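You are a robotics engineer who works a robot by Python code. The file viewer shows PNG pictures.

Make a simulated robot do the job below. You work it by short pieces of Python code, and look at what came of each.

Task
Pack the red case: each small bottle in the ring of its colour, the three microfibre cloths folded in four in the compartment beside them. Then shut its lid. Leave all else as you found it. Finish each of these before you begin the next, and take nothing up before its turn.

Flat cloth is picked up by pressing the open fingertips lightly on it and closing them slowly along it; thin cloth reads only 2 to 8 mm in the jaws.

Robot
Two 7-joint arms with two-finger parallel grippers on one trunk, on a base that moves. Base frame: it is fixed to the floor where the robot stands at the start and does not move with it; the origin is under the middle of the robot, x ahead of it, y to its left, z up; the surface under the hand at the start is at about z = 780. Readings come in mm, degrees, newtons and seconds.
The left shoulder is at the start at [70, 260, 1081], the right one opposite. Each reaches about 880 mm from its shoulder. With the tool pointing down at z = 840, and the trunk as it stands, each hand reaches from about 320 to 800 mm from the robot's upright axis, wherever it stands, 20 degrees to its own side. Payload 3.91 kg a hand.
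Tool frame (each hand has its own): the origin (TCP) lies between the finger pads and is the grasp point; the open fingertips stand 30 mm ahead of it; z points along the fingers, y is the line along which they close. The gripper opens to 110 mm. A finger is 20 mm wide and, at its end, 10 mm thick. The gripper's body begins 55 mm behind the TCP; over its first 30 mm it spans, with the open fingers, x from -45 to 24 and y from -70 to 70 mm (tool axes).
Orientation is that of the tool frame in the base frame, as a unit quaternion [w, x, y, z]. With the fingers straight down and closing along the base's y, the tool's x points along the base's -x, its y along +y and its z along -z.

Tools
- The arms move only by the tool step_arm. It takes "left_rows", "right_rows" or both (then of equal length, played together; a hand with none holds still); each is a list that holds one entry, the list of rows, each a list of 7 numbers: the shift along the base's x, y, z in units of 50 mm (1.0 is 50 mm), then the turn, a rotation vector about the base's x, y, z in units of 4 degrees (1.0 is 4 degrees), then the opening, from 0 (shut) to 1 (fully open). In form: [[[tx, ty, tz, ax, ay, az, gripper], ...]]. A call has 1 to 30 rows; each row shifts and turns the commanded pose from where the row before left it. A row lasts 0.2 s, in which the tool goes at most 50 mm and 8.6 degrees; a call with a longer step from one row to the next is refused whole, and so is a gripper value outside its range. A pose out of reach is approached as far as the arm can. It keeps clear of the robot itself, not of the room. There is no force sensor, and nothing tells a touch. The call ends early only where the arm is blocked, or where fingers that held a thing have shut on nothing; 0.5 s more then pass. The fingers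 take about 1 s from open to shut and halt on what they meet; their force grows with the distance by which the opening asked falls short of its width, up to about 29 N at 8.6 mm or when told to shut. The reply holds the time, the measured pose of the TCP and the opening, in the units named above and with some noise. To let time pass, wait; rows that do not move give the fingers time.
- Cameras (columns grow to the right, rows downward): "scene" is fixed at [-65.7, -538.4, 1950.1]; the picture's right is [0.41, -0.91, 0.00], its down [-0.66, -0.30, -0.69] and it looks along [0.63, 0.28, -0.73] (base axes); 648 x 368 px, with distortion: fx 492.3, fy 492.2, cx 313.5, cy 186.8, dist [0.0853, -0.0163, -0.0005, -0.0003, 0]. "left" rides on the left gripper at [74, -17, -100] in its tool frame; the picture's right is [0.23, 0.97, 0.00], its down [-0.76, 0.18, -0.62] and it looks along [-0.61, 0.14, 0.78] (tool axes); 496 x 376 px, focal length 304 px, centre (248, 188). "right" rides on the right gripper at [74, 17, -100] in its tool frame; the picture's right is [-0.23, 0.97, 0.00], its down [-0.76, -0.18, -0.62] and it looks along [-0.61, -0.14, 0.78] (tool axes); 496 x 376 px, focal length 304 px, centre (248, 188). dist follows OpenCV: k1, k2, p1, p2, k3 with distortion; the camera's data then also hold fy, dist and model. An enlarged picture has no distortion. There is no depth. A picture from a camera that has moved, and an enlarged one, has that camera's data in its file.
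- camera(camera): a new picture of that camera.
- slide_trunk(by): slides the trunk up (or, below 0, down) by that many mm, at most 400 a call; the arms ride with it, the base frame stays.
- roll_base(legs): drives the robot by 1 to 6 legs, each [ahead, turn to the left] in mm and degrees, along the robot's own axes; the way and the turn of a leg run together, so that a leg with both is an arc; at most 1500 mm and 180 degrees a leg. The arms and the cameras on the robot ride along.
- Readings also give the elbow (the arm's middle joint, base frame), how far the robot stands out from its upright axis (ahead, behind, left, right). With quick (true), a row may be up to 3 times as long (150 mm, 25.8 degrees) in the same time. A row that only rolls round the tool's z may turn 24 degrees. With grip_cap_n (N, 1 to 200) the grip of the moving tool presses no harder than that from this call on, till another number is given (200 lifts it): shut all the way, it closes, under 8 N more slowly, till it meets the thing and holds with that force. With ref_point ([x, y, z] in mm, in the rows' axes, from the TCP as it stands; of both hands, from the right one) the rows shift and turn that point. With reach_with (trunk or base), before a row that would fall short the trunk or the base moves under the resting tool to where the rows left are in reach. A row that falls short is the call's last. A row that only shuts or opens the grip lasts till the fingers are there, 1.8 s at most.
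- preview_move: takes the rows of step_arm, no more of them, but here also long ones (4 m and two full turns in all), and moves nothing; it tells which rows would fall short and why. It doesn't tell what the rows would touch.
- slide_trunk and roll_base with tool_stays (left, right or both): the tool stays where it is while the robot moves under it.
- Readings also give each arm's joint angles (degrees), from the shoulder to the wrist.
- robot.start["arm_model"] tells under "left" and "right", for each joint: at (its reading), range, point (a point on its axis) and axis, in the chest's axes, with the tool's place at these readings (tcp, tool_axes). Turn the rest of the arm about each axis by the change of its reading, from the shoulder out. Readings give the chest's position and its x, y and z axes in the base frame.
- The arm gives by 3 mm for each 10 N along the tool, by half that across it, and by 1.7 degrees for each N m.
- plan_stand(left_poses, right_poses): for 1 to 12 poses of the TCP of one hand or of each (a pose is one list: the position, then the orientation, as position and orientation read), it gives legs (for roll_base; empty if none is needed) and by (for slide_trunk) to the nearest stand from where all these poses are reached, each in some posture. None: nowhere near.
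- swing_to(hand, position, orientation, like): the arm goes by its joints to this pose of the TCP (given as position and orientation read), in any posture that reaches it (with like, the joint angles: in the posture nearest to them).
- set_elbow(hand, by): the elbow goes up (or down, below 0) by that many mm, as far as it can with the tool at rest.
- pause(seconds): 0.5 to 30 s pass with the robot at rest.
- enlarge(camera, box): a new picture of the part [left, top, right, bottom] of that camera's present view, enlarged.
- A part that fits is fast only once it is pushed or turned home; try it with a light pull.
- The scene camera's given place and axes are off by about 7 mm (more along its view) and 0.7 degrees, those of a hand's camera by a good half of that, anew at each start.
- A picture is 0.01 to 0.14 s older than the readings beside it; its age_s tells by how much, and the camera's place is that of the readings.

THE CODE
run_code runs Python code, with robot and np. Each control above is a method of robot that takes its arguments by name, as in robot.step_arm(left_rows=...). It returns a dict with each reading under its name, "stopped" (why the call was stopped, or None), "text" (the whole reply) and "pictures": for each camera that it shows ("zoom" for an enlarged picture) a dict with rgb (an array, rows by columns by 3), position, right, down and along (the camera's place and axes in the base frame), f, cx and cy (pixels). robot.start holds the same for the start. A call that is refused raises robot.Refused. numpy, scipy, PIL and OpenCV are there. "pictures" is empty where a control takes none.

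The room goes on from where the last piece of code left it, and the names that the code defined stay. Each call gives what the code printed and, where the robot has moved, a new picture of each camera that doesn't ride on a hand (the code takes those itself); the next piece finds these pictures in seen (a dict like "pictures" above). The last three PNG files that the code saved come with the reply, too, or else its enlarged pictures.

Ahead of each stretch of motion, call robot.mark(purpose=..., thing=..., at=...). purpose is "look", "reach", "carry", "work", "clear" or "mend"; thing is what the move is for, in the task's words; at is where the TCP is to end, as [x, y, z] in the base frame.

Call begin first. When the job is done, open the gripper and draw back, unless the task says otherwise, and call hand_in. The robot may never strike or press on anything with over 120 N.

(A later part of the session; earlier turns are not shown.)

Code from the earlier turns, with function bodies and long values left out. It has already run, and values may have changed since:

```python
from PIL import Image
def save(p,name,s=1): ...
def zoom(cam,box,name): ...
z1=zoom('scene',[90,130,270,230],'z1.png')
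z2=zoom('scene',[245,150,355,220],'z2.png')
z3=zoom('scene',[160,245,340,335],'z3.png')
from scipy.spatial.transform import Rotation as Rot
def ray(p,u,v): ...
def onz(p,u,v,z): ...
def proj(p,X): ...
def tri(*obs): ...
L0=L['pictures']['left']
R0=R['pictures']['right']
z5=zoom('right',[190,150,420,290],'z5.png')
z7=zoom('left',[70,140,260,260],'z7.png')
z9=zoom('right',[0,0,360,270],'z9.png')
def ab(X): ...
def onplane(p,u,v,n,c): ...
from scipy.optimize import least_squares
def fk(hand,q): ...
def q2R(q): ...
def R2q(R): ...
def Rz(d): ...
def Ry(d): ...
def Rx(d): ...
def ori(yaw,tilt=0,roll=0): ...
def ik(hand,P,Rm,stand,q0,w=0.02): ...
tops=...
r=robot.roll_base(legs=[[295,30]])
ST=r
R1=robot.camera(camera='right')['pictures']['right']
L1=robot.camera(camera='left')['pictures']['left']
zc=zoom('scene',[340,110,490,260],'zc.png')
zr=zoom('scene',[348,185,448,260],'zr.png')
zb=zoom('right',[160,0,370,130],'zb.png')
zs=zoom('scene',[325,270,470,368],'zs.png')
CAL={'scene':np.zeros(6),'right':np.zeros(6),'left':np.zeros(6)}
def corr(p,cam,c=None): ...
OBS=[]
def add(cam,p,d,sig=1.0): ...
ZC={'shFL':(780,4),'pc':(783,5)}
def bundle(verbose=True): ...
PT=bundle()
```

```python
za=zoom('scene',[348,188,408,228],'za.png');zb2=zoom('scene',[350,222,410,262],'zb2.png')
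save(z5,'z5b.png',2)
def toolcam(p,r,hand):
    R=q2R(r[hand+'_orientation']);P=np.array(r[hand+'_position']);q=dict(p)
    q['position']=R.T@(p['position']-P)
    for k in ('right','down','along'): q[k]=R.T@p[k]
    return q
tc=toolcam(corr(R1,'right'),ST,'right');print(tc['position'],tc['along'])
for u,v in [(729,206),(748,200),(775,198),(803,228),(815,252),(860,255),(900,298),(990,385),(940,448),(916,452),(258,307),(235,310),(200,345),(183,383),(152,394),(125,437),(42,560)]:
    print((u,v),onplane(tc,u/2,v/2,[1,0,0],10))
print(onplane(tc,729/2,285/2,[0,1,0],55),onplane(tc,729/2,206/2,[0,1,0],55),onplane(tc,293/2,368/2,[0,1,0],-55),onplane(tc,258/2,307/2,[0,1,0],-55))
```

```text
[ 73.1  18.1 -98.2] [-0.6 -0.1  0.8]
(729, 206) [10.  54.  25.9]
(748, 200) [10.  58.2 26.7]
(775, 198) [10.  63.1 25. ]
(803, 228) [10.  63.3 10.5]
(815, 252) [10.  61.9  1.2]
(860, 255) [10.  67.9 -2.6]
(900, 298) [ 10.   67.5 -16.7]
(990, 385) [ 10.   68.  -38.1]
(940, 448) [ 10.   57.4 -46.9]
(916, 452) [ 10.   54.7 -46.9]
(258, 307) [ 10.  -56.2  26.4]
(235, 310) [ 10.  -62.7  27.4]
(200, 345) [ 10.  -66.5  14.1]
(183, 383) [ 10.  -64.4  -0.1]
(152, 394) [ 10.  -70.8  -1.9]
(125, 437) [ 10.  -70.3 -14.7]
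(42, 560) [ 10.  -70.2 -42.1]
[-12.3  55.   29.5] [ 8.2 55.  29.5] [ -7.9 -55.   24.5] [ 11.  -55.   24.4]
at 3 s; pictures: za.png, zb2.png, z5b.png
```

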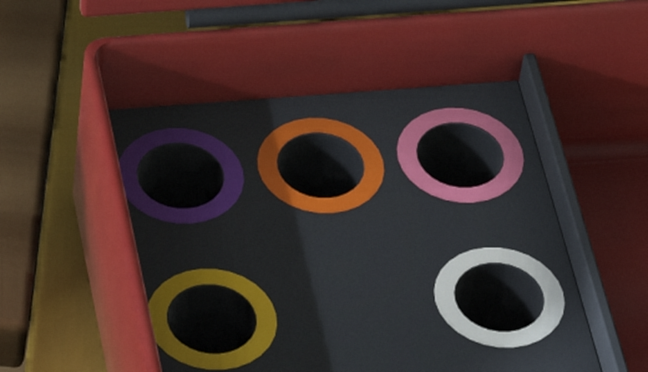

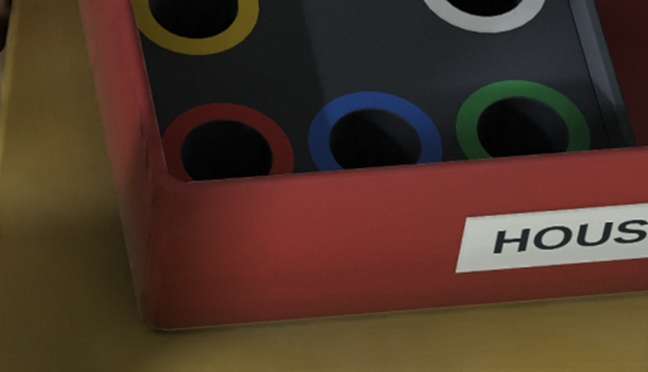

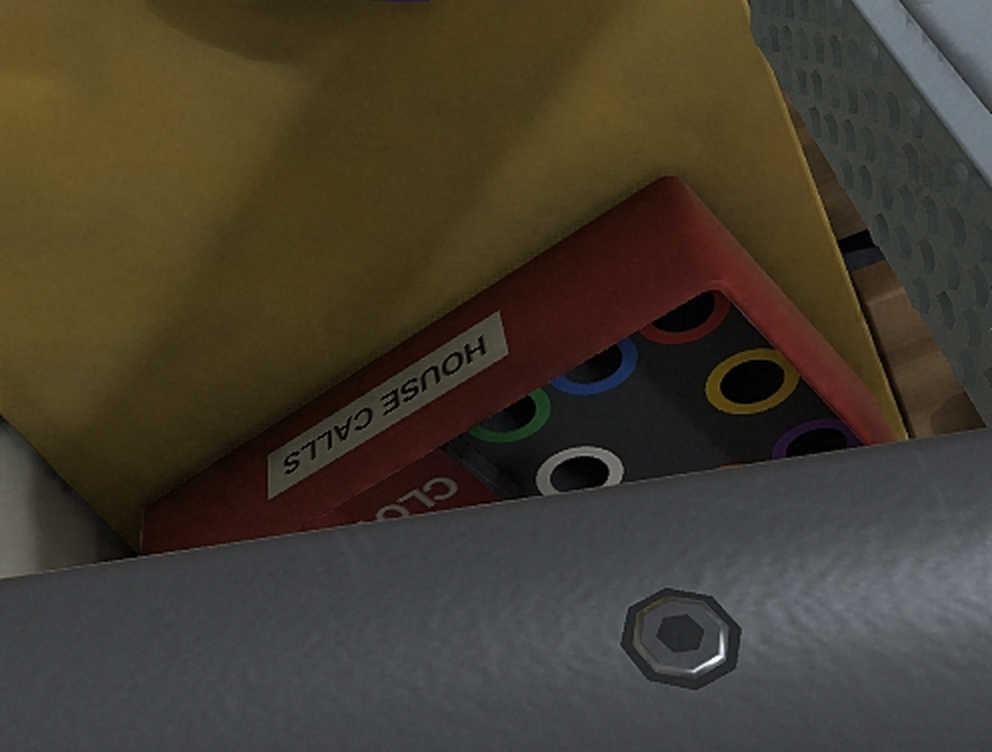

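```python
cs=lambda p:corr(p,'scene'); cr=lambda p:corr(p,'right'); cl=lambda p:corr(p,'left')
ph=np.radians(29.4);N=np.array([np.cos(ph),np.sin(ph),0]);T=np.array([-np.sin(ph),np.cos(ph),0])
def nt(X): return np.array([X@N,X@T,X[2]])
for k in PT:
    if k[:2]=='r_':print(k,nt(PT[k]))
X=tri((cs(zb2),168,178),(cr(z5),358,144));print('rim FL inner',X,nt(X[0]))
X=tri((cs(zb2),150,328),(cr(z5),336,88));print('bottom FL',X,nt(X[0]))
for z in (855,860,865):
    print(z,'front inner',nt(onz(cs(zb2),300,175,z)),nt(onz(cs(zb2),640,148,z)),'R',nt(onz(cr(z5),290,181,z)),nt(onz(cr(z5),170,255,z)),'left inner',nt(onz(cs(zb2),135,20,z)),nt(onz(cs(za),103,90,z)),'R',nt(onz(cr(z5),430,220,z)),'back',nt(onz(cs(za),300,27,z)),nt(onz(cs(za),110,40,z)))
print('plate back edge',nt(onz(cs(za),115,110,827.6)),nt(onz(cs(za),518,80,827.6)),'divider foot',nt(onz(cs(za),590,345,827.6)))
print('divider top',nt(onplane(cs(za),528,54,N,658)))
print('hole',np.linalg.norm(onz(cs(za),277,165,827.6)-onz(cs(za),363,165,827.6)),'ring',np.linalg.norm(onz(cs(za),258,165,827.6)-onz(cs(za),384,165,827.6)))
print('back right inner',nt(onz(cs(zr),615,3,860)),nt(onz(cs(zc),433,188,860)),'front right bottom',nt(onz(cr(z5),72,255,780)))
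print('lidTL',nt(PT['lidTL']))
```

```text
r_blue [ 512.2 -721.9  827.6]
r_green [ 512.2 -767.8  827.6]
r_orange [ 630.2 -720.9  827.6]
r_pink [ 630.7 -767.1  827.6]
r_purple [ 630.4 -675.6  827.6]
r_red [ 512.4 -676.5  827.6]
r_white [ 570.  -767.2  827.6]
r_yellow [ 570.  -675.9  827.6]
rim FL inner (array([ 740.2, -330.9,  856.4]), [0.6, 0.6]) [ 482.4 -651.7  856.4]
bottom FL (array([ 722.7, -335. ,  805.2]), [0.0, 0.0]) [ 465.2 -646.6  805.2]
855 front inner [ 481.  -690.5  855. ] [ 481.5 -793.2  855. ] R [ 481.3 -714.   855. ] [ 485.5 -846.2  855. ] left inner [ 543.8 -651.1  855. ] [ 644.9 -650.8  855. ] R [ 602.6 -651.8  855. ] back [ 666.2 -718.6  855. ] [ 666.3 -656.3  855. ]
860 front inner [ 477.4 -689.4  860. ] [ 477.8 -791.6  860. ] R [ 476.5 -712.   860. ] [ 480.7 -842.5  860. ] left inner [ 539.8 -650.1  860. ] [ 640.5 -649.8  860. ] R [ 596.2 -650.6  860. ] back [ 661.7 -717.3  860. ] [ 661.7 -655.3  860. ]
865 front inner [ 473.7 -688.2  865. ] [ 474.1 -789.9  865. ] R [ 471.8 -710.   865. ] [ 475.9 -838.8  865. ] left inner [ 535.9 -649.1  865. ] [ 636.1 -648.8  865. ] R [ 589.9 -649.4  865. ] back [ 657.1 -716.1  865. ] [ 657.2 -654.3  865. ]
plate back edge [ 660.  -658.7  827.6] [ 660.7 -792.9  827.6] divider foot [ 548.8 -791.8  827.6]
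divider top [ 658.  -793.6  843.2]
hole 27.85806402012276 ring 40.815303120508254
back right inner [ 660.2 -966.   860. ] [ 658.9 -971.2  860. ] front right bottom [ 485.5 -979.7  780. ]
lidTL [ 722.8 -646.4 1045.3]
at 3 s; pictures: none, as the robot has not moved
```

```python
from PIL import ImageDraw
def drawbox(p,r,hand,boxes,name,s=1.5):
    im=Image.fromarray(p['rgb']).resize((int(p['rgb'].shape[1]*s),int(p['rgb'].shape[0]*s)),Image.LANCZOS);d=ImageDraw.Draw(im)
    R=q2R(r[hand+'_orientation']);P=np.array(r[hand+'_position'])
    for (x0,x1,y0,y1,z0,z1_),col in boxes:
        C=np.array([[x,y,z] for x in (x0,x1) for y in (y0,y1) for z in (z0,z1_)]);uv=proj(p,C@R.T+P)*s
        for i in range(8):
            for b in (1,2,4):
                if not i&b: d.line([*uv[i],*uv[i|b]],fill=col)
    im.save(name)
bx=[((-45,24,-70,70,-85,-55),'yellow'),((-10,10,55,65,0,30),'red'),((-10,10,-65,-55,0,30),'red'),((60,88,-31,-3,-114,-86),'cyan')]
drawbox(cs(z1),robot.start,'left',bx,'a.png',2)
zl=zoom('scene',[70,10,200,125],'zl.png');drawbox(cs(zl),ST,'left',bx,'b.png',2)
import os;os.remove('zl.png')
for k in PT:
    if k[:2]=='t_':print(k,nt(PT[k]))
```

```text
t_blue [ 735.2 -517.9  850.6]
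t_green [ 802.4 -411.1  850.6]
t_orange [ 798.9 -572.5  850.6]
t_pink [ 735.6 -464.2  850.5]
t_purple [ 736.6 -410.3  850.6]
t_red [ 801.3 -465.4  850.6]
t_white [ 799.8 -518.8  850.6]
t_yellow [ 734.3 -572.3  850.5]
at 3 s; pictures: a.png, b.png
```

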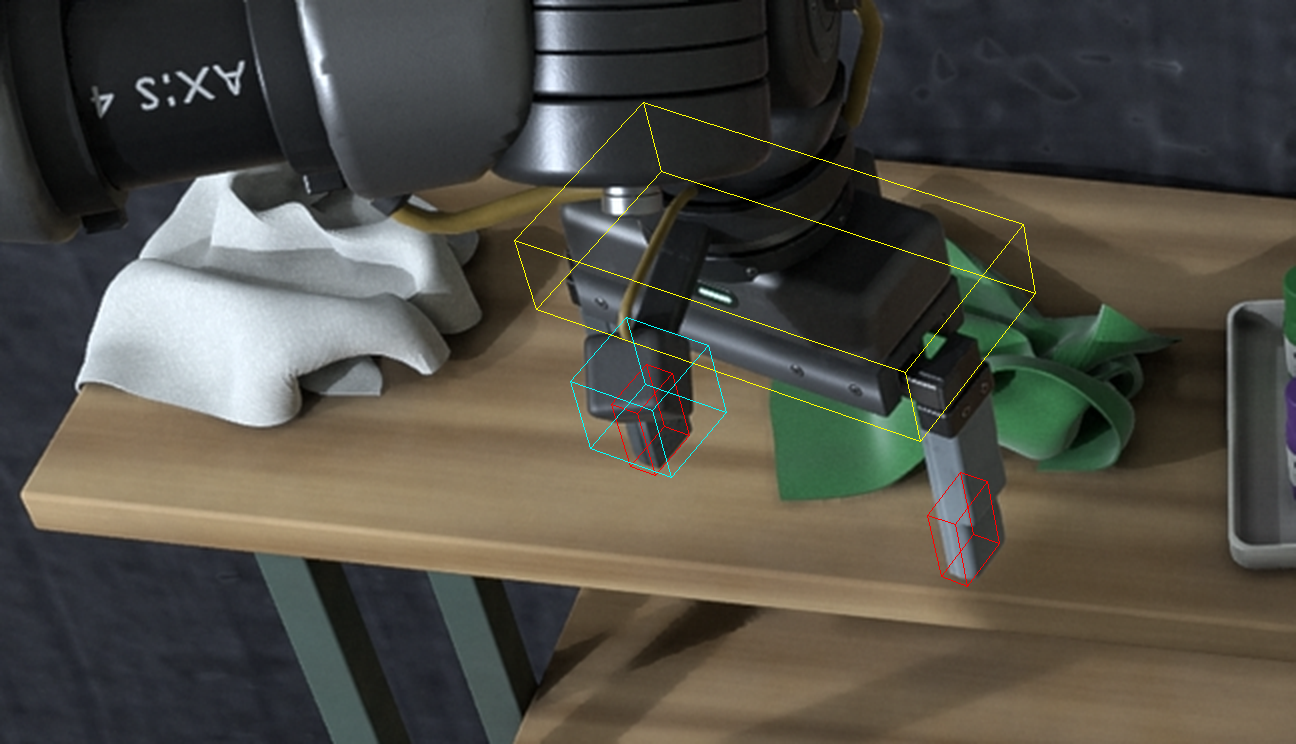

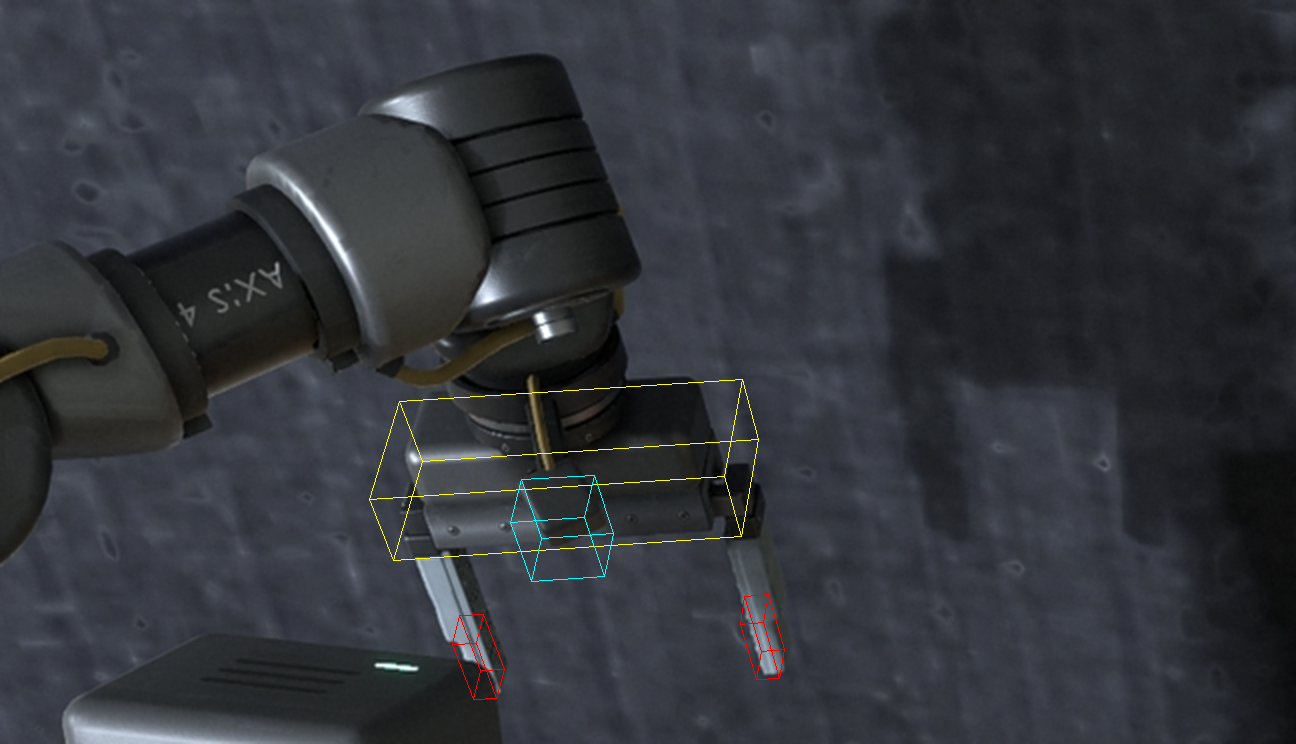

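```python
from scipy.spatial.transform import Slerp
CMD={}
def sync(r,hands=('left','right')):
    for h in hands: CMD[h]=[np.array(r[h+'_position'],float),q2R(r[h+'_orientation']),CMD[h][2] if h in CMD else 1.0]
sync(ST)
def W(P=None,R=None,w=None,v=220,rnd=0): return dict(P=P,R=R,w=w,v=v,rnd=rnd)
def samples(hand,wps,n=None,wmax=7.5,ease=True):
    "poses per row along the waypoints, corners rounded by rnd"
    P,R,g=CMD[hand];Ps=[P];Rs=[R];gs=[g];vs=[];rn=[0]
    for w in wps:
        Ps.append(np.array(w['P'],float) if w['P'] is not None else Ps[-1]);Rs.append(w['R'] if w['R'] is not None else Rs[-1])
        gs.append(w['w']/110 if w['w'] is not None else gs[-1]);vs.append(w['v']);rn.append(w['rnd'])
    dur=[max(np.linalg.norm(Ps[i+1]-Ps[i])/(vs[i]*.2),np.degrees(Rot.from_matrix(Rs[i+1]@Rs[i].T).magnitude())/wmax,1e-3) for i in range(len(vs))]
    tt=np.r_[0,np.cumsum(dur)];Ps=np.array(Ps);sl=Slerp(tt,Rot.from_matrix(np.array(Rs)))
    def pos(t):
        for i in range(1,len(Ps)-1):
            if rn[i]>0:
                l0=np.linalg.norm(Ps[i]-Ps[i-1]);l1=np.linalg.norm(Ps[i+1]-Ps[i])
                if min(l0,l1)<1e-6: continue
                f0=min(rn[i]/l0,.5);f1=min(rn[i]/l1,.5);t0=tt[i]-f0*dur[i-1];t1=tt[i]+f1*dur[i]
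                if t0<=t<=t1:
                    s=.5*(t-t0)/(tt[i]-t0) if t<tt[i] else .5+.5*(t-tt[i])/(t1-tt[i])
                    return (1-s)**2*(Ps[i]+f0*(Ps[i-1]-Ps[i]))+2*s*(1-s)*Ps[i]+s*s*(Ps[i]+f1*(Ps[i+1]-Ps[i]))
        return np.array([np.interp(t,tt,Ps[:,k]) for k in range(3)])
    if n is None: n=int(np.ceil(tt[-1]+(1 if ease and tt[-1]>2 else 0)))
    n=max(n,1);wt=np.ones(n)
    if ease and n>3: wt[0]=wt[-1]=.5
    ts=np.minimum(np.cumsum(wt)/wt.sum()*tt[-1],tt[-1])
    return [(pos(t),sl(t).as_matrix(),float(np.interp(t,tt,gs))) for t in ts]
def torows(hand,sm,start=None):
    P,R,g=start or CMD[hand];rows=[]
    for p,r,gg in sm:
        rows.append([float(x) for x in np.r_[(p-P)/50,np.degrees(Rot.from_matrix(r@R.T).as_rotvec())/4,np.clip(gg,0,1)]]);P,R=p,r
    return rows
def report(r,hands):
    for h in hands:
        e=np.array(r[h+'_position'])-CMD[h][0];a=np.degrees(Rot.from_matrix(q2R(r[h+'_orientation'])@CMD[h][1].T).magnitude())
        print(f"t{r['t']:.1f} {h} P",np.array(r[h+'_position']),'err',e,f'{a:.1f}deg w',r[h+'_width'],'q',np.round(r[h+'_joint angles']).astype(int).tolist(),'elb',ab(np.array(r[h+'_elbow'])).round())
    if r['stopped']: print('STOPPED',r['stopped'])
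def play(sms,quiet=False,**kw):
    global ST
    n=len(next(iter(sms.values())));k=int(np.ceil(n/30));m=int(np.ceil(n/k))
    for i in range(0,n,m):
        r=robot.step_arm(**{h+'_rows':[torows(h,s[i:i+m])] for h,s in sms.items()},**kw);ST=r
        for h,s in sms.items(): CMD[h]=list(s[i:i+m][-1])
        if r['stopped']:
            report(r,sms);print(r['text']);sync(r,list(sms));raise RuntimeError('stopped')
    if not quiet: report(r,sms)
    return r
def go(hand,*wps,quiet=False,n=None,**kw): return play({hand:samples(hand,wps,n)},quiet,**kw)
def go2(lw,rw,quiet=False,**kw):
    n=max(len(samples('left',lw)),len(samples('right',rw)))
    return play({'left':samples('left',lw,n),'right':samples('right',rw,n)},quiet,**kw)
def grip(hand,w,quiet=False,**kw): return play({hand:[(CMD[hand][0],CMD[hand][1],w/110)]},quiet,**kw)
def prev(hand,*wps):
    sm=samples(hand,wps);k=int(np.ceil(len(sm)/30));sm=sm[::-1][::k][::-1]
    r=robot.preview_move(**{hand+'_rows':[torows(hand,sm)]});print(r['text']);return r
def pic(cam,name=None,s=2):
    p=robot.camera(camera=cam)['pictures'][cam]
    if name: save(p,name,s)
    return p
def zoomat(cam,X,half,name=None):
    p=pic(cam);u,v=proj(corr(p,cam),X)[0];H,Wd=p['rgb'].shape[:2];hv=half*H/Wd
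    u=np.clip(u,half,Wd-half);v=np.clip(v,hv,H-hv)
    z=robot.enlarge(camera=cam,box=[float(u-half),float(v-hv),float(u+half),float(v+hv)])['pictures']['zoom']
    if name: save(z,name)
    return z
Z=np.array([0,0,1.])
RB=ori(29.4,8)
def tcp_for(top,dz=0): return np.array([top[0],top[1],0])+Z*(top[2]+13+dz)-3*N
pre=tcp_for(PT['t_purple'],45)
r=prev('right',W(pre,RB,40));print({k:v for k,v in r.items() if k!='text'})
```

```text
every row is in reach
{'stopped': None, 'every row is in reach': '', 'pictures': {}}
at 3 s; pictures: scene
```

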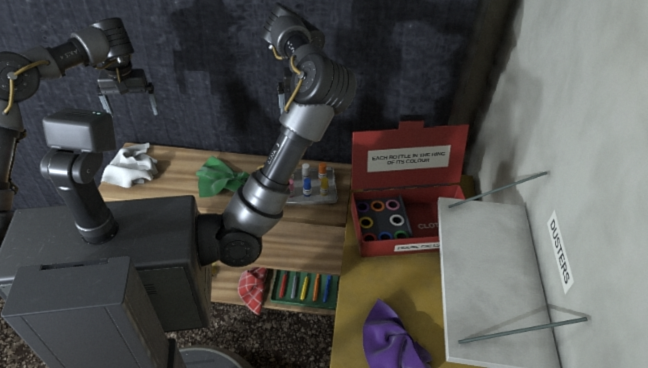

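```python
robot.mark(purpose='reach',thing='blue bottle',at=tcp_for(PT['t_blue']).tolist())
go('right',W(tcp_for(PT['t_blue'],45),RB,42))
p1=pic('right');
def overlay(p,cam,pts,name,s=2):
    im=Image.fromarray(p['rgb']).resize((int(p['rgb'].shape[1]*s),int(p['rgb'].shape[0]*s)),Image.LANCZOS);d=ImageDraw.Draw(im);q=corr(p,cam)
    for X in pts:
        if (np.array(X)-q['position'])@q['along']<=0: continue
        u,v=(proj(q,X)[0]+.0)*s;d.line([u-5,v,u+5,v],fill='cyan');d.line([u,v-5,u,v+5],fill='cyan')
    im.save(name)
overlay(p1,'right',[v for k,v in PT.items() if k[:2]=='t_'],'a.png')
```

```text
t4.5 right P [892.3 -86.2 908.8] err [0.2 5.6 0.2] 0.4deg w 42.3 q [-32, 127, 22, 120, -56, 12, 144] elb [ 634. -495. 1266.]
at 5 s; pictures: scene, a.png
```

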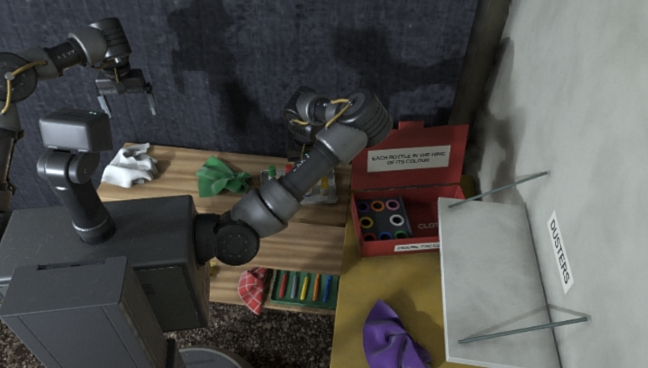

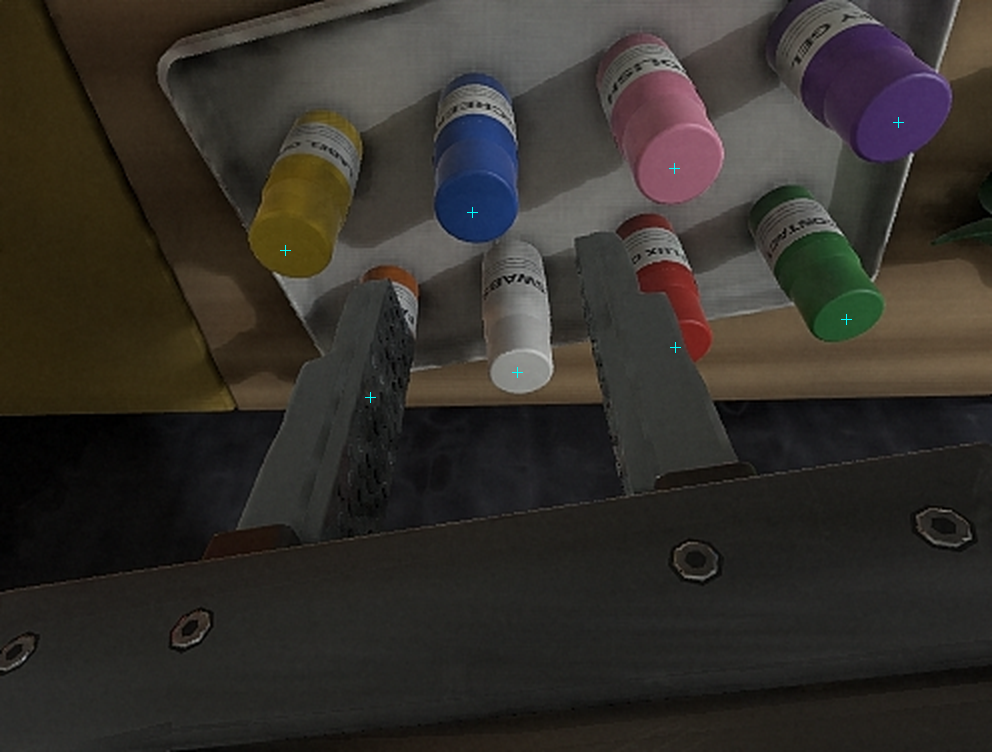

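```python
print(ST['text']); sync(ST)
def fitcircle(p,cam,X,rad,sign=0,dbg=None,rng=2.5):
    "image centre of a level circle of radius rad near X, from edge gradients"
    from scipy.ndimage import map_coordinates,gaussian_filter
    q=corr(p,cam);img=np.stack([gaussian_filter(p['rgb'][...,c].astype(float),.8) for c in range(3)],-1)
    an=np.linspace(0,2*np.pi,72,endpoint=False);U=np.stack([np.cos(an),np.sin(an),0*an],1)
    def samp(Pt):
        uv=proj(q,Pt)-.5;return np.stack([map_coordinates(img[...,c],[uv[:,1],uv[:,0]],order=1,mode='nearest') for c in range(3)],1)
    best=(-1,)
    for st,rg in((.5,rng),(.1,.5)):
        c0=np.array(X,float) if best[0]<0 else best[1];r0=rad if best[0]<0 else best[2]
        for dx in np.arange(-rg,rg+.01,st):
            for dy in np.arange(-rg,rg+.01,st):
                for r in r0+np.array([-1,0,1])*st*.8:
                    c=c0+[dx,dy,0];s=np.sqrt(np.linalg.norm(samp(c+U*(r-.4))-samp(c+U*(r+.4)),axis=1)).mean()
                    if s>best[0]: best=(s,c,r)
    if dbg is not None: dbg.append(proj(q,best[1]+U*best[2]))
    return proj(q,best[1])[0],best[1],best[2]
def showfit(p,dbg,name,s=2):
    im=Image.fromarray(p['rgb']).resize((int(p['rgb'].shape[1]*s),int(p['rgb'].shape[0]*s)),Image.LANCZOS);d=ImageDraw.Draw(im)
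    for uv in dbg:
        for u,v in uv*s: d.point((u,v),fill='cyan')
    im.save(name)
dbg=[];d={}
for k in ('yellow','blue','pink','purple','white','green'):
    uv,c,r=fitcircle(p1,'right',PT['t_'+k],10.8,dbg=dbg,rng=3.5);print(k,uv*2,c-PT['t_'+k],r);d['t_'+k]=uv
showfit(p1,dbg,'a.png')
```

```text
t: 4.5
left_position: [741.1, 380.0, 1092.0]
left_orientation: [0.001, -0.266, 0.964, -0.001]
left_width: 110.0
left_joint angles: [134.4, -8.2, -122.9, 64.2, -77.0, 56.0, 155.7]
left_elbow: [483.0, 407.0, 1328.0]
right_position: [892.3, -86.2, 908.8]
right_orientation: [0.069, -0.254, 0.965, 0.015]
right_width: 42.3
right_joint angles: [-31.5, 126.6, 21.5, 119.5, -56.5, 12.3, 143.8]
right_elbow: [749.0, -293.0, 1266.0]
right joints allow a turn about the tool's z of: [30.0, -320.0]
trunk travel left (down, up): [-591.0, 349.0]
robot x, y, heading: [278.9, 77.5, 30.6]
stands out: [610.0, 280.0, 320.0, 640.0]
chest position: [277.6, 75.4, 1080.7]
chest axes: [[0.8599, 0.5105, -0.0001], [-0.5105, 0.8599, 0.0], [0.0001, 0.0001, 1.0]]
yellow [290.8 246.1] [-2.   1.4  0. ] 11.280000000000001
blue [475.7 209.8] [-0.9  0.7  0. ] 10.8
pink [681.1 164.7] [-1.3  1.1  0. ] 10.8
purple [903.4 119.2] [-1.   0.6  0. ] 10.72
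white [522.1 371.5] [-0.9  1.2  0. ] 11.120000000000001
green [846.2 318.5] [-0.2 -0.3  0. ] 10.72
at 5 s; pictures: a.png
```

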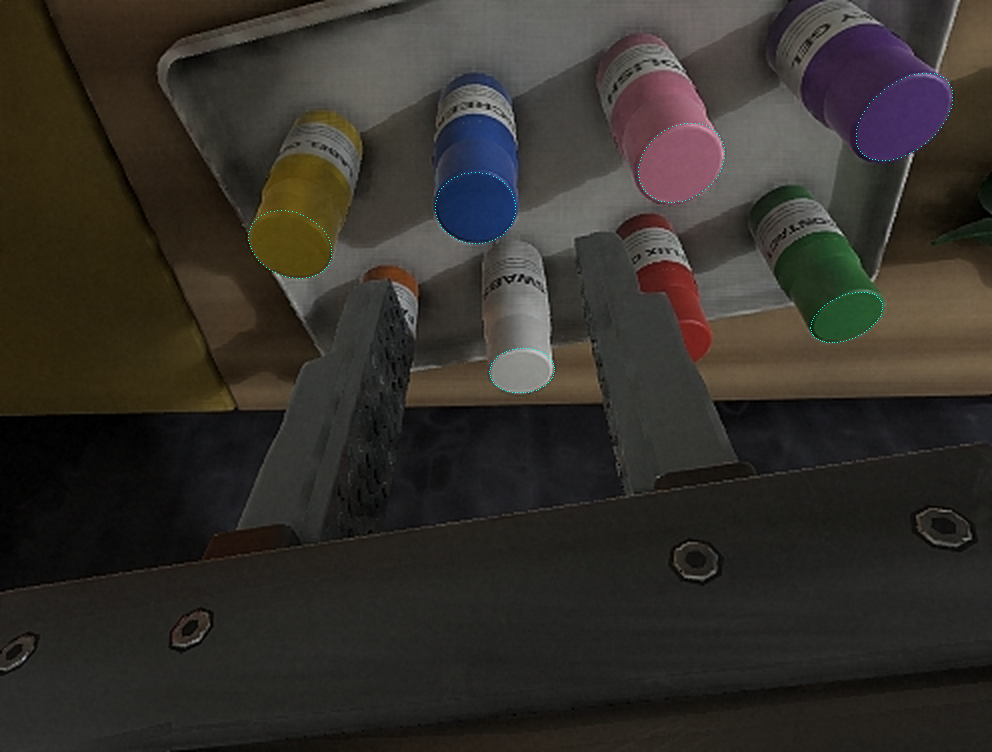

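```python
add('right',p1,d,0.5)
zf=zoom('right',[130,100,370,200],'zf.png')
save(zf,'zf.png',2)
```

```text
at 5 s; pictures: zf.png
```

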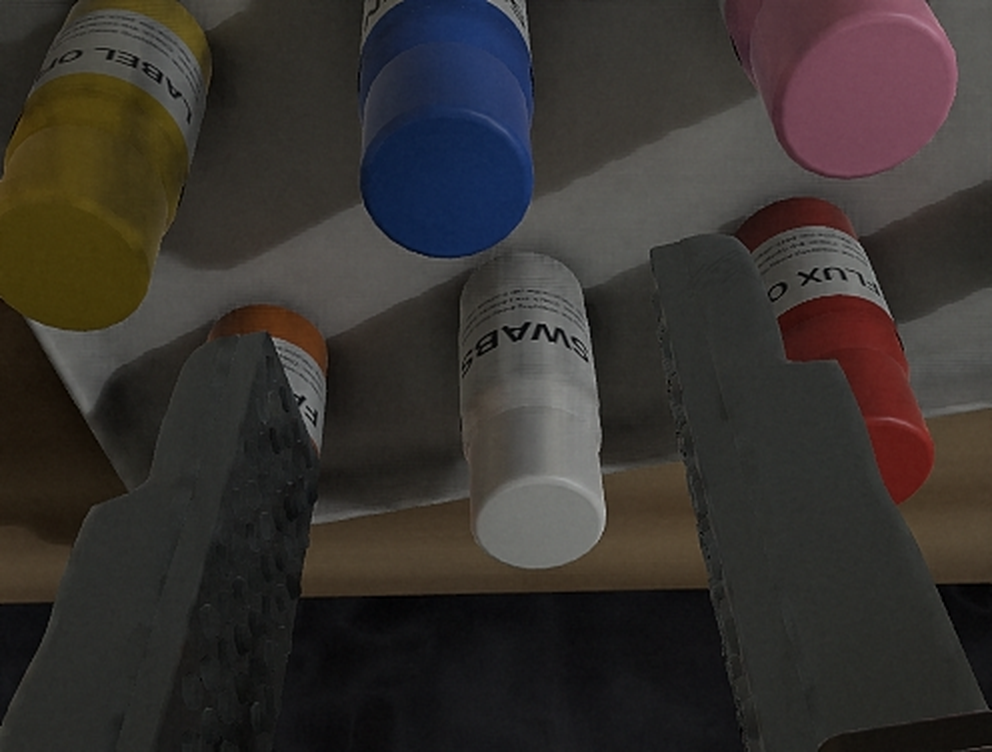

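```python
FOBS=[]
tc1=toolcam(zf,ST,'right');tc0=toolcam(R0,robot.start,'right');print(tc1['position'],tc0['position'])
for k in ('position','right','down','along'): tc1[k]=tc0[k]=(tc1[k]+tc0[k])/2
FOBS+=[('right',tc1,'tip',1,42.3,651/2,250/2,1),('right',tc1,'tip',-1,42.3,268/2,333/2,1),('right',tc1,'step',1,42.3,838/2,361/2,1),('right',tc1,'step',-1,42.3,91/2,506/2,1),
 ('right',tc0,'tip',1,110,729/2,206/2,.7),('right',tc0,'tip',-1,110,258/2,307/2,.7),('right',tc0,'step',1,110,860/2,255/2,.7),('right',tc0,'step',-1,110,152/2,394/2,.7)]
tl0=toolcam(L0,robot.start,'left')
FOBS+=[('left',tl0,'tip',-1,110,261/2,188/2,1),('left',tl0,'tip',1,110,716/2,290/2,1),('left',tl0,'step',-1,110,133/2,232/2,1),('left',tl0,'step',1,110,810/2,367/2,1)]
def bundle(verbose=True,show=None):
    names=sorted({o[2] for o in OBS});idx={n:i for i,n in enumerate(names)}
    X0=[]
    for n in names:
        ob=[(o[1],o[3],o[4]) for o in OBS if o[2]==n]
        X0.append(PT[n] if n in PT else tri(*ob)[0] if len(ob)>1 else onz(*ob[0],830))
    cams=['scene','right','left']
    def f(x):
        c={k:x[6*i:6*i+6] for i,k in enumerate(cams)};F={'tip':x[18:21],'step':x[21:24]};X=x[24:].reshape(-1,3);res=[];cache={}
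        for cam,p,n,u,v,s in OBS:
            if id(p) not in cache: cache[id(p)]=corr(p,cam,c[cam])
            res+=list((proj(cache[id(p)],X[idx[n]])[0]-[u,v])/s)
        for cam,p,n,sg,w,u,v,s in FOBS:
            if id(p) not in cache: cache[id(p)]=corr(p,cam,c[cam])
            res+=list((proj(cache[id(p)],[F[n][0],sg*(w/2+F[n][1]),F[n][2]])[0]-[u,v])/s)
        res+=list((F['tip']-[9.5,0,28.5])/[.7,.7,1.5])+[(F['step'][0]-10)/2]
        res+=list(c['scene']/[5,5,8,.5,.5,.5])+list(c['right']/[3,3,4,.3,.3,.3])+list(c['left']/[3,3,4,.3,.3,.3])
        for pre in ('t_','r_'):
            z=np.array([X[idx[n]][2] for n in names if n.startswith(pre)]);res+=list((z-z.mean())/0.3)
        for n,(z,s) in ZC.items(): res.append((X[idx[n]][2]-z)/s)
        return np.array(res)
    s=least_squares(f,np.r_[CAL['scene'],CAL['right'],CAL['left'],10,0,28,10,14,-2,np.ravel(X0)],loss='soft_l1',x_scale='jac')
    for i,k in enumerate(cams): CAL[k]=s.x[6*i:6*i+6]
    P={n:s.x[24:].reshape(-1,3)[idx[n]] for n in names}
    if verbose:
        for k in cams: print(k,np.round(CAL[k],2).tolist())
        print('finger',s.x[18:24],s.fun[2*len(OBS):2*len(OBS)+2*len(FOBS)])
        for n in names:
            if show is None or n.startswith(show): print(n,P[n],nt(P[n]),[ (o[0][0],np.round(s.fun[2*i:2*i+2],1).tolist()) for i,o in enumerate(OBS) if o[2]==n])
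    return P
PT=bundle()
```

```text
[  73.2   17.  -100.4] [  73.3   17.  -100.4]
scene [1.3, -0.35, 6.84, -0.22, 0.05, 0.17]
right [1.33, -2.1, 2.32, 0.02, 0.04, 0.2]
left [2.15, 3.43, -2.75, -0.06, -0.01, -0.22]
finger [ 9.3  0.7 28.6  9.7 14.5 -0.6] [-0.5  0.2  0.1 -0.4 -0.1 -0.3  0.1  1.1  0.2  0.  -0.5  0.2  0.2 -0.8  0.6 -0.1 -0.8  0.7 -0.7 -1.   0.6 -0.3  0.8  0.5]
gc2 [911.8 273.3 799.9] [ 928.6 -209.5  799.9] [('l', [0.0, -0.1]), ('r', [0.0, 0.1])]
lidTL [ 945.7 -206.5 1044.5] [ 722.5 -644.2 1044.5] [('s', [0.2, -0.3]), ('r', [0.1, -0.1])]
pc [ 630.7 -414.   783.5] [ 346.2 -670.2  783.5] [('s', [0.3, 0.1]), ('r', [0.6, -0.2])]
r_blue [ 796.5 -374.9  830. ] [ 509.9 -717.6  830. ] [('s', [0.0, -0.2]), ('r', [-0.2, -0.4])]
r_green [ 818.8 -414.6  830. ] [ 509.8 -763.2  830. ] [('s', [-0.2, -0.1]), ('r', [-0.6, 0.0])]
r_orange [ 898.1 -316.5  830. ] [ 627.  -716.6  830. ] [('s', [0.0, -0.0])]
r_pink [ 921.  -356.3  830. ] [ 627.5 -762.5  830. ] [('s', [-0.0, 0.0])]
r_purple [ 876.2 -277.2  830. ] [ 627.3 -671.6  830. ] [('s', [0.0, 0.0])]
r_red [ 774.6 -335.5  830. ] [ 510.2 -672.6  830. ] [('s', [-0.2, -0.5]), ('r', [-0.9, -0.9])]
r_white [ 868.6 -385.8  830. ] [ 567.3 -762.5  830. ] [('s', [-0.2, 0.1]), ('r', [-0.3, 0.5])]
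r_yellow [ 824.1 -306.8  830. ] [ 567.4 -671.8  830. ] [('s', [-0.1, 0.2]), ('r', [-0.0, 0.6])]
rc [715.7  40.8 211.8] [ 643.6 -315.8  211.8] [('s', [-0.7, -0.2]), ('r', [-1.1, 0.5]), ('l', [-0.2, -0.4])]
shFL [615.3 521.7 779.2] [792.2 152.5 779.2] [('s', [-0.0, -0.1]), ('l', [0.0, -0.1])]
t_blue [893.4 -88.5 849.1] [ 734.9 -515.7  849.1] [('s', [0.4, -0.2]), ('r', [-0.1, -0.1]), ('r', [0.1, -0.0])]
t_green [900.   37.4 849.1] [ 802.4 -409.2  849.1] [('s', [0.7, 0.3]), ('r', [-0.8, 1.0]), ('r', [0.5, -0.2])]
t_orange [ 975.5 -104.4  849.1] [ 798.6 -569.8  849.1] [('s', [0.5, 0.1]), ('r', [0.5, -0.0])]
t_pink [866.9 -41.  849.1] [ 735.1 -461.3  849.1] [('s', [-0.6, -0.2]), ('r', [0.5, -0.5]), ('r', [-0.3, 0.1])]
t_purple [841.4   6.2 849.2] [ 736.1 -407.6  849.2] [('s', [-0.4, 0.5]), ('r', [0.2, -0.1]), ('r', [-0.2, 0.1])]
t_red [925.  -10.  849.1] [ 800.9 -462.8  849.1] [('s', [0.0, 0.1]), ('r', [0.0, 0.1])]
t_white [950.1 -56.9 849.2] [ 799.8 -516.   849.2] [('s', [0.0, 0.4]), ('r', [0.7, 0.6]), ('r', [-0.2, -0.2])]
t_yellow [ 918.4 -135.7  849.1] [ 733.5 -569.1  849.1] [('s', [0.2, -0.6]), ('r', [1.4, -1.6]), ('r', [-0.2, 0.3])]
trayFL [784.1  17.3 797.3] [ 691.6 -369.8  797.3] [('s', [-0.2, 0.7]), ('l', [-0.1, 0.8])]
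wc [676.5 544.3 778.6] [856.6 142.1 778.6] [('s', [-0.0, -0.0]), ('l', [-0.0, -0.0])]
at 5 s; pictures: none, as the robot has not moved
```

```python
g=tcp_for(PT['t_blue'])
go('right',W(g+Z*20,RB,36,v=120),W(g,RB,36,v=100))
grip('right',13)
print(nt(np.array(ST['right_position'])))
pg=zoom('right',[150,90,350,240],'a.png')
```

```text
t5.7 right P [890.8 -90.2 861.7] err [ 0.  -0.2 -0.4] 0.4deg w 36.3 q [-38, 125, 21, 120, -53, 7, 143] elb [ 648. -499. 1240.]
t6.5 right P [891.1 -90.3 862.6] err [ 0.3 -0.3  0.5] 0.4deg w 21.4 q [-38, 125, 21, 119, -53, 7, 143] elb [ 648. -499. 1240.]
[ 732.  -516.1  862.6]
at 7 s; pictures: scene, a.png
```

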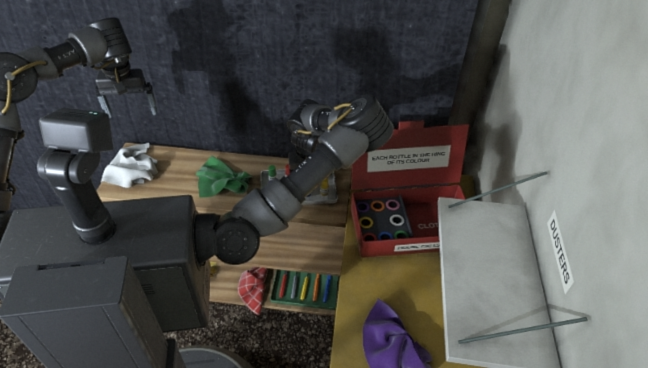

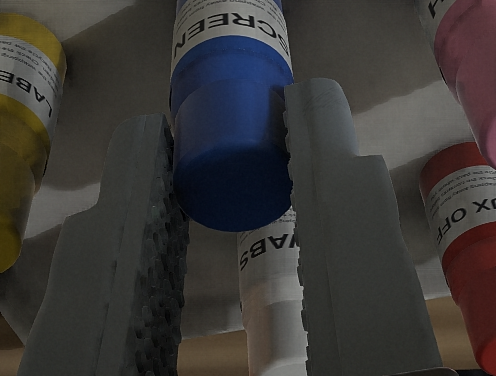

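```python
def NT(n,t,z): return N*n+T*t+Z*z
def ringtcp(k,z): r=PT['r_'+k];return np.array([r[0],r[1],z])-3*N
robot.mark(purpose='carry',thing='blue bottle',at=ringtcp('blue',866).tolist())
go('right',W(g+Z*100,v=200,rnd=25),W(NT(600,-590,965),v=230,rnd=60),W(ringtcp('blue',955),v=230))
p2=pic('right');overlay(p2,'right',[v for k,v in PT.items() if k[:2]=='r_'],'a.png')
```

```text
t9.2 right P [ 794.  -377.2  955.2] err [ 0.1 -0.8  0.2] 0.3deg w 21.4 q [40, 128, -49, 115, -66, 24, 96] elb [ 378. -577. 1256.]
at 9 s; pictures: scene, a.png
```

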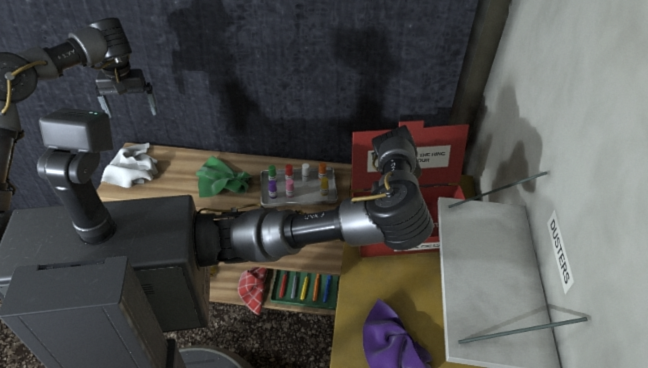

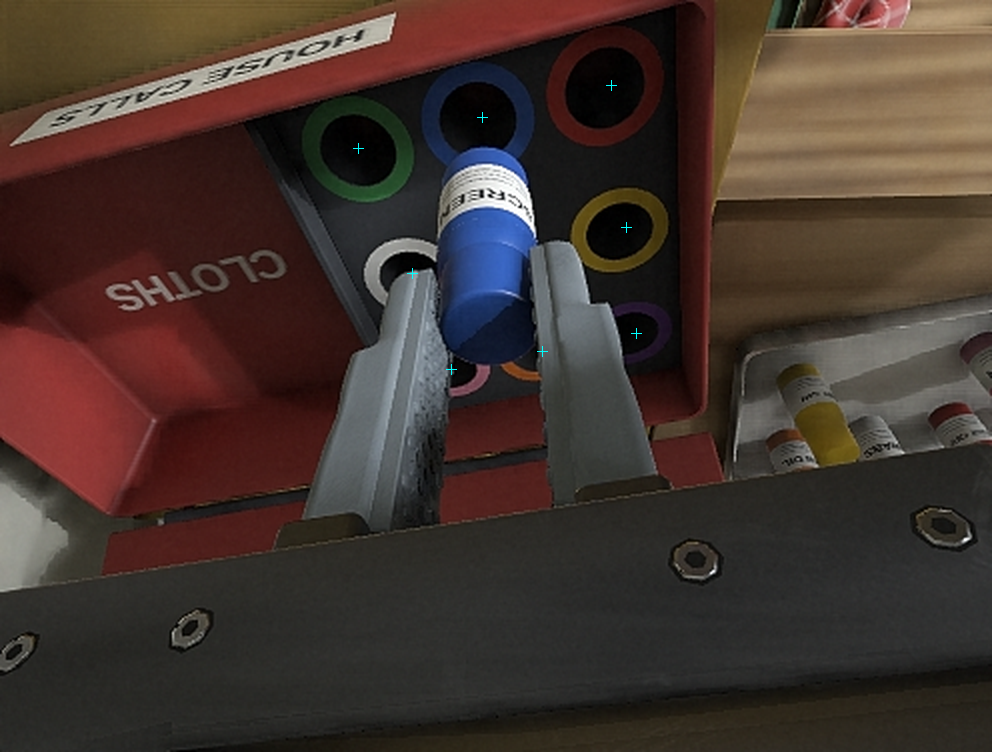

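```python
dbg=[];d={}
for k in ('green','blue','red','yellow','purple','white'):
    uv,c,r=fitcircle(p2,'right',PT['r_'+k],20.2,dbg=dbg,rng=3.5);print(k,uv*2,c-PT['r_'+k],r);d['r_'+k]=uv
add('right',p2,{k:v for k,v in d.items() if k[2:] in('green','blue','red','yellow')},0.4)
add('right',p2,{k:v for k,v in d.items() if k[2:] in('purple','white')},1)
PT=bundle(show=('r_','t_'))
def circ(c,r):
    an=np.linspace(0,2*np.pi,72,endpoint=False);return c+r*np.stack([np.cos(an),np.sin(an),0*an],1)
zh=robot.enlarge(camera='right',box=[140,20,360,187])['pictures']['zoom']
top=np.array(ST['right_position'])+3*N-13*Z
q=cr(zh);showfit(zh,[proj(q,circ(top,10.9)),proj(q,circ(top-66*Z,12.5)),proj(q,circ(PT['r_blue'],14)),proj(q,circ(PT['r_blue'],20.2))],'b.png')
showfit(p2,dbg,'a.png')
```

```text
green [358.7 152.3] [1.6 0.1 0. ] 19.8
blue [477.8 120.3] [ 1.4 -1.2  0. ] 19.720000000000002
red [604.7  89.8] [ 1.8 -1.7  0. ] 19.8
yellow [619.6 232.3] [ 2.8 -1.7  0. ] 19.8
purple [630.7 334.3] [ 1.2 -2.3  0. ] 19.720000000000002
white [411.3 278. ] [ 2.3 -0.1  0. ] 19.88
scene [1.47, -0.14, 4.2, -0.2, 0.05, 0.08]
right [1.48, -1.92, 2.48, 0.03, -0.0, 0.21]
left [2.02, 3.59, -2.64, -0.06, 0.02, -0.22]
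finger [ 9.1  0.7 28.5  9.5 14.5 -0.6] [-0.5  0.1  0.1 -0.4 -0.2 -0.3  0.1  1.1  0.3 -0.  -0.5  0.2  0.3 -0.8  0.6 -0.  -0.9  0.7 -0.7 -1.   0.6 -0.2  0.8  0.4]
r_blue [ 800.  -375.4  825.5] [ 512.7 -719.8  825.5] [('s', [0.2, 0.5]), ('r', [-0.6, -0.7]), ('r', [0.1, 0.2])]
r_green [ 822.9 -414.7  825.5] [ 513.4 -765.3  825.5] [('s', [-0.5, -0.0]), ('r', [-0.6, -0.2]), ('r', [-0.1, 0.1])]
r_orange [ 902.7 -316.1  825.5] [ 631.3 -718.6  825.5] [('s', [-0.0, 0.0])]
r_pink [ 925.9 -356.1  825.5] [ 631.9 -764.8  825.5] [('s', [-0.0, 0.0])]
r_purple [ 880.9 -276.7  825.5] [ 631.6 -673.5  825.5] [('s', [0.2, -0.2]), ('r', [0.2, -0.1])]
r_red [ 778.1 -335.7  825.5] [ 513.  -674.5  825.5] [('s', [-0.0, 0.0]), ('r', [-1.5, -1.2]), ('r', [0.1, 0.1])]
r_white [ 873.8 -385.7  825.5] [ 572.  -765.   825.5] [('s', [-0.2, -0.5]), ('r', [-0.3, 0.5]), ('r', [-0.1, -0.6])]
r_yellow [ 829.5 -306.4  825.5] [ 572.3 -674.2  825.5] [('s', [0.3, -0.8]), ('r', [-0.3, 0.8]), ('r', [0.2, -0.3])]
t_blue [893.5 -88.5 849.2] [ 735.  -515.7  849.2] [('s', [0.1, -0.2]), ('r', [0.1, -0.1]), ('r', [0.0, -0.0])]
t_green [900.1  37.4 849.2] [ 802.5 -409.3  849.2] [('s', [0.8, 0.2]), ('r', [-0.7, 1.0]), ('r', [0.5, -0.2])]
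t_orange [ 975.7 -104.5  849.2] [ 798.8 -570.   849.2] [('s', [0.5, 0.3]), ('r', [0.5, 0.1])]
t_pink [867.  -41.  849.2] [ 735.2 -461.3  849.2] [('s', [-0.7, -0.2]), ('r', [0.6, -0.5]), ('r', [-0.4, 0.1])]
t_purple [841.6   6.2 849.3] [ 736.2 -407.8  849.3] [('s', [-0.4, 0.3]), ('r', [0.3, -0.0]), ('r', [-0.2, 0.0])]
t_red [925.1 -10.1 849.2] [ 801.  -462.9  849.2] [('s', [0.1, 0.2]), ('r', [0.1, 0.1])]
t_white [950.3 -56.9 849.3] [ 799.9 -516.1  849.3] [('s', [-0.1, 0.5]), ('r', [0.8, 0.6]), ('r', [-0.3, -0.1])]
t_yellow [ 918.6 -135.7  849.1] [ 733.7 -569.2  849.1] [('s', [-0.1, -0.4]), ('r', [1.6, -1.5]), ('r', [-0.4, 0.4])]
at 9 s; pictures: b.png, a.png
```

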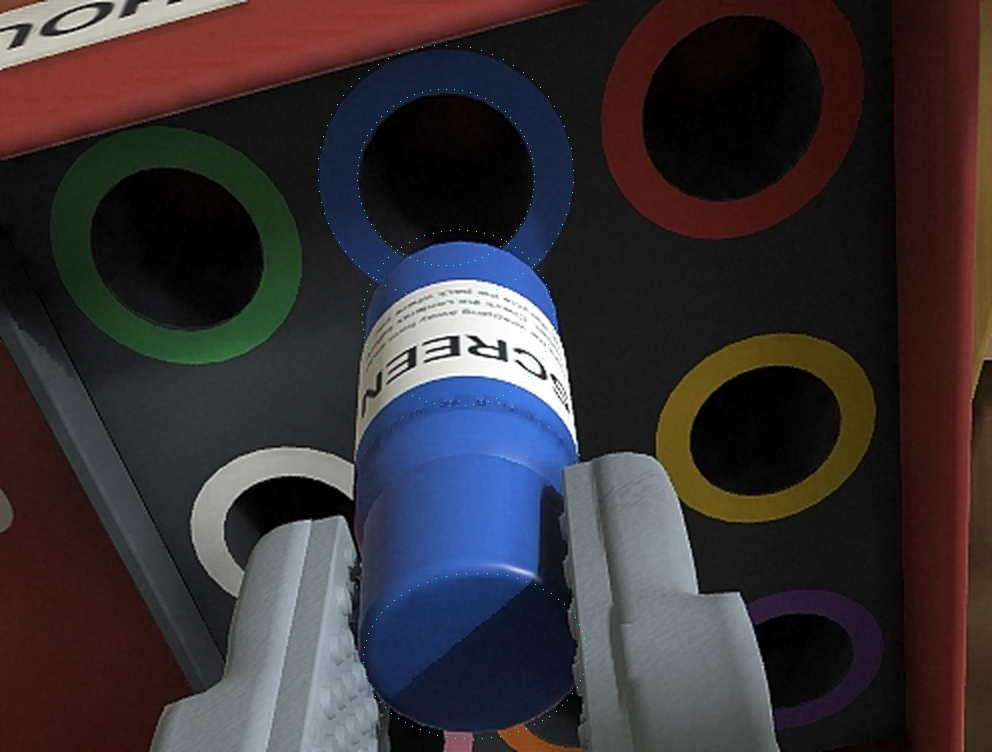

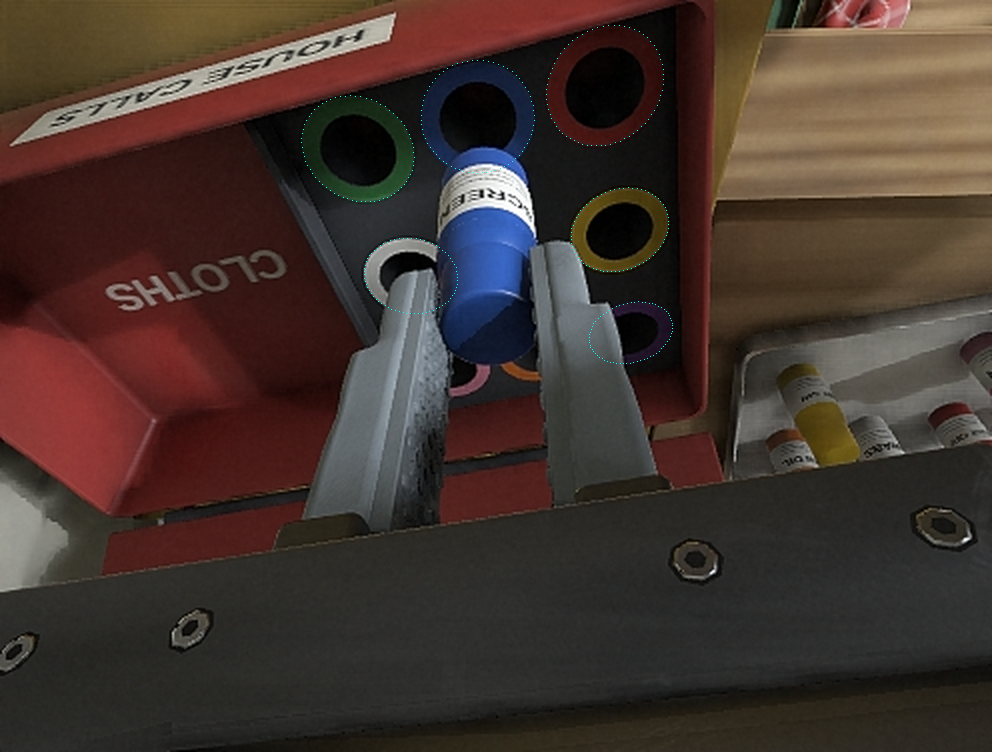

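```python
def blend(hand,k=.6):
    CMD[hand][0]=CMD[hand][0]+k*(np.array(ST[hand+'_position'])-CMD[hand][0])
blend('right')
go('right',W(ringtcp('blue',909),v=140))
zh=robot.enlarge(camera='right',box=[140,20,360,187])['pictures']['zoom']
top=np.array(ST['right_position'])+3*N-13*Z
q=cr(zh);showfit(zh,[proj(q,circ(top,10.9)),proj(q,circ(top-66*Z,12.5)),proj(q,circ(PT['r_blue'],14)),proj(q,circ(PT['r_blue'],20.2)),proj(q,circ(PT['r_red'],20.2)),proj(q,circ(PT['r_green'],20.2))],'b.png')
p3=pic('right','a.png')
```

```text
t10.1 right P [ 796.5 -376.6  908.8] err [-0.9  0.3 -0.2] 0.3deg w 21.4 q [42, 124, -57, 116, -63, 18, 97] elb [ 388. -589. 1232.]
at 10 s; pictures: scene, b.png, a.png
```

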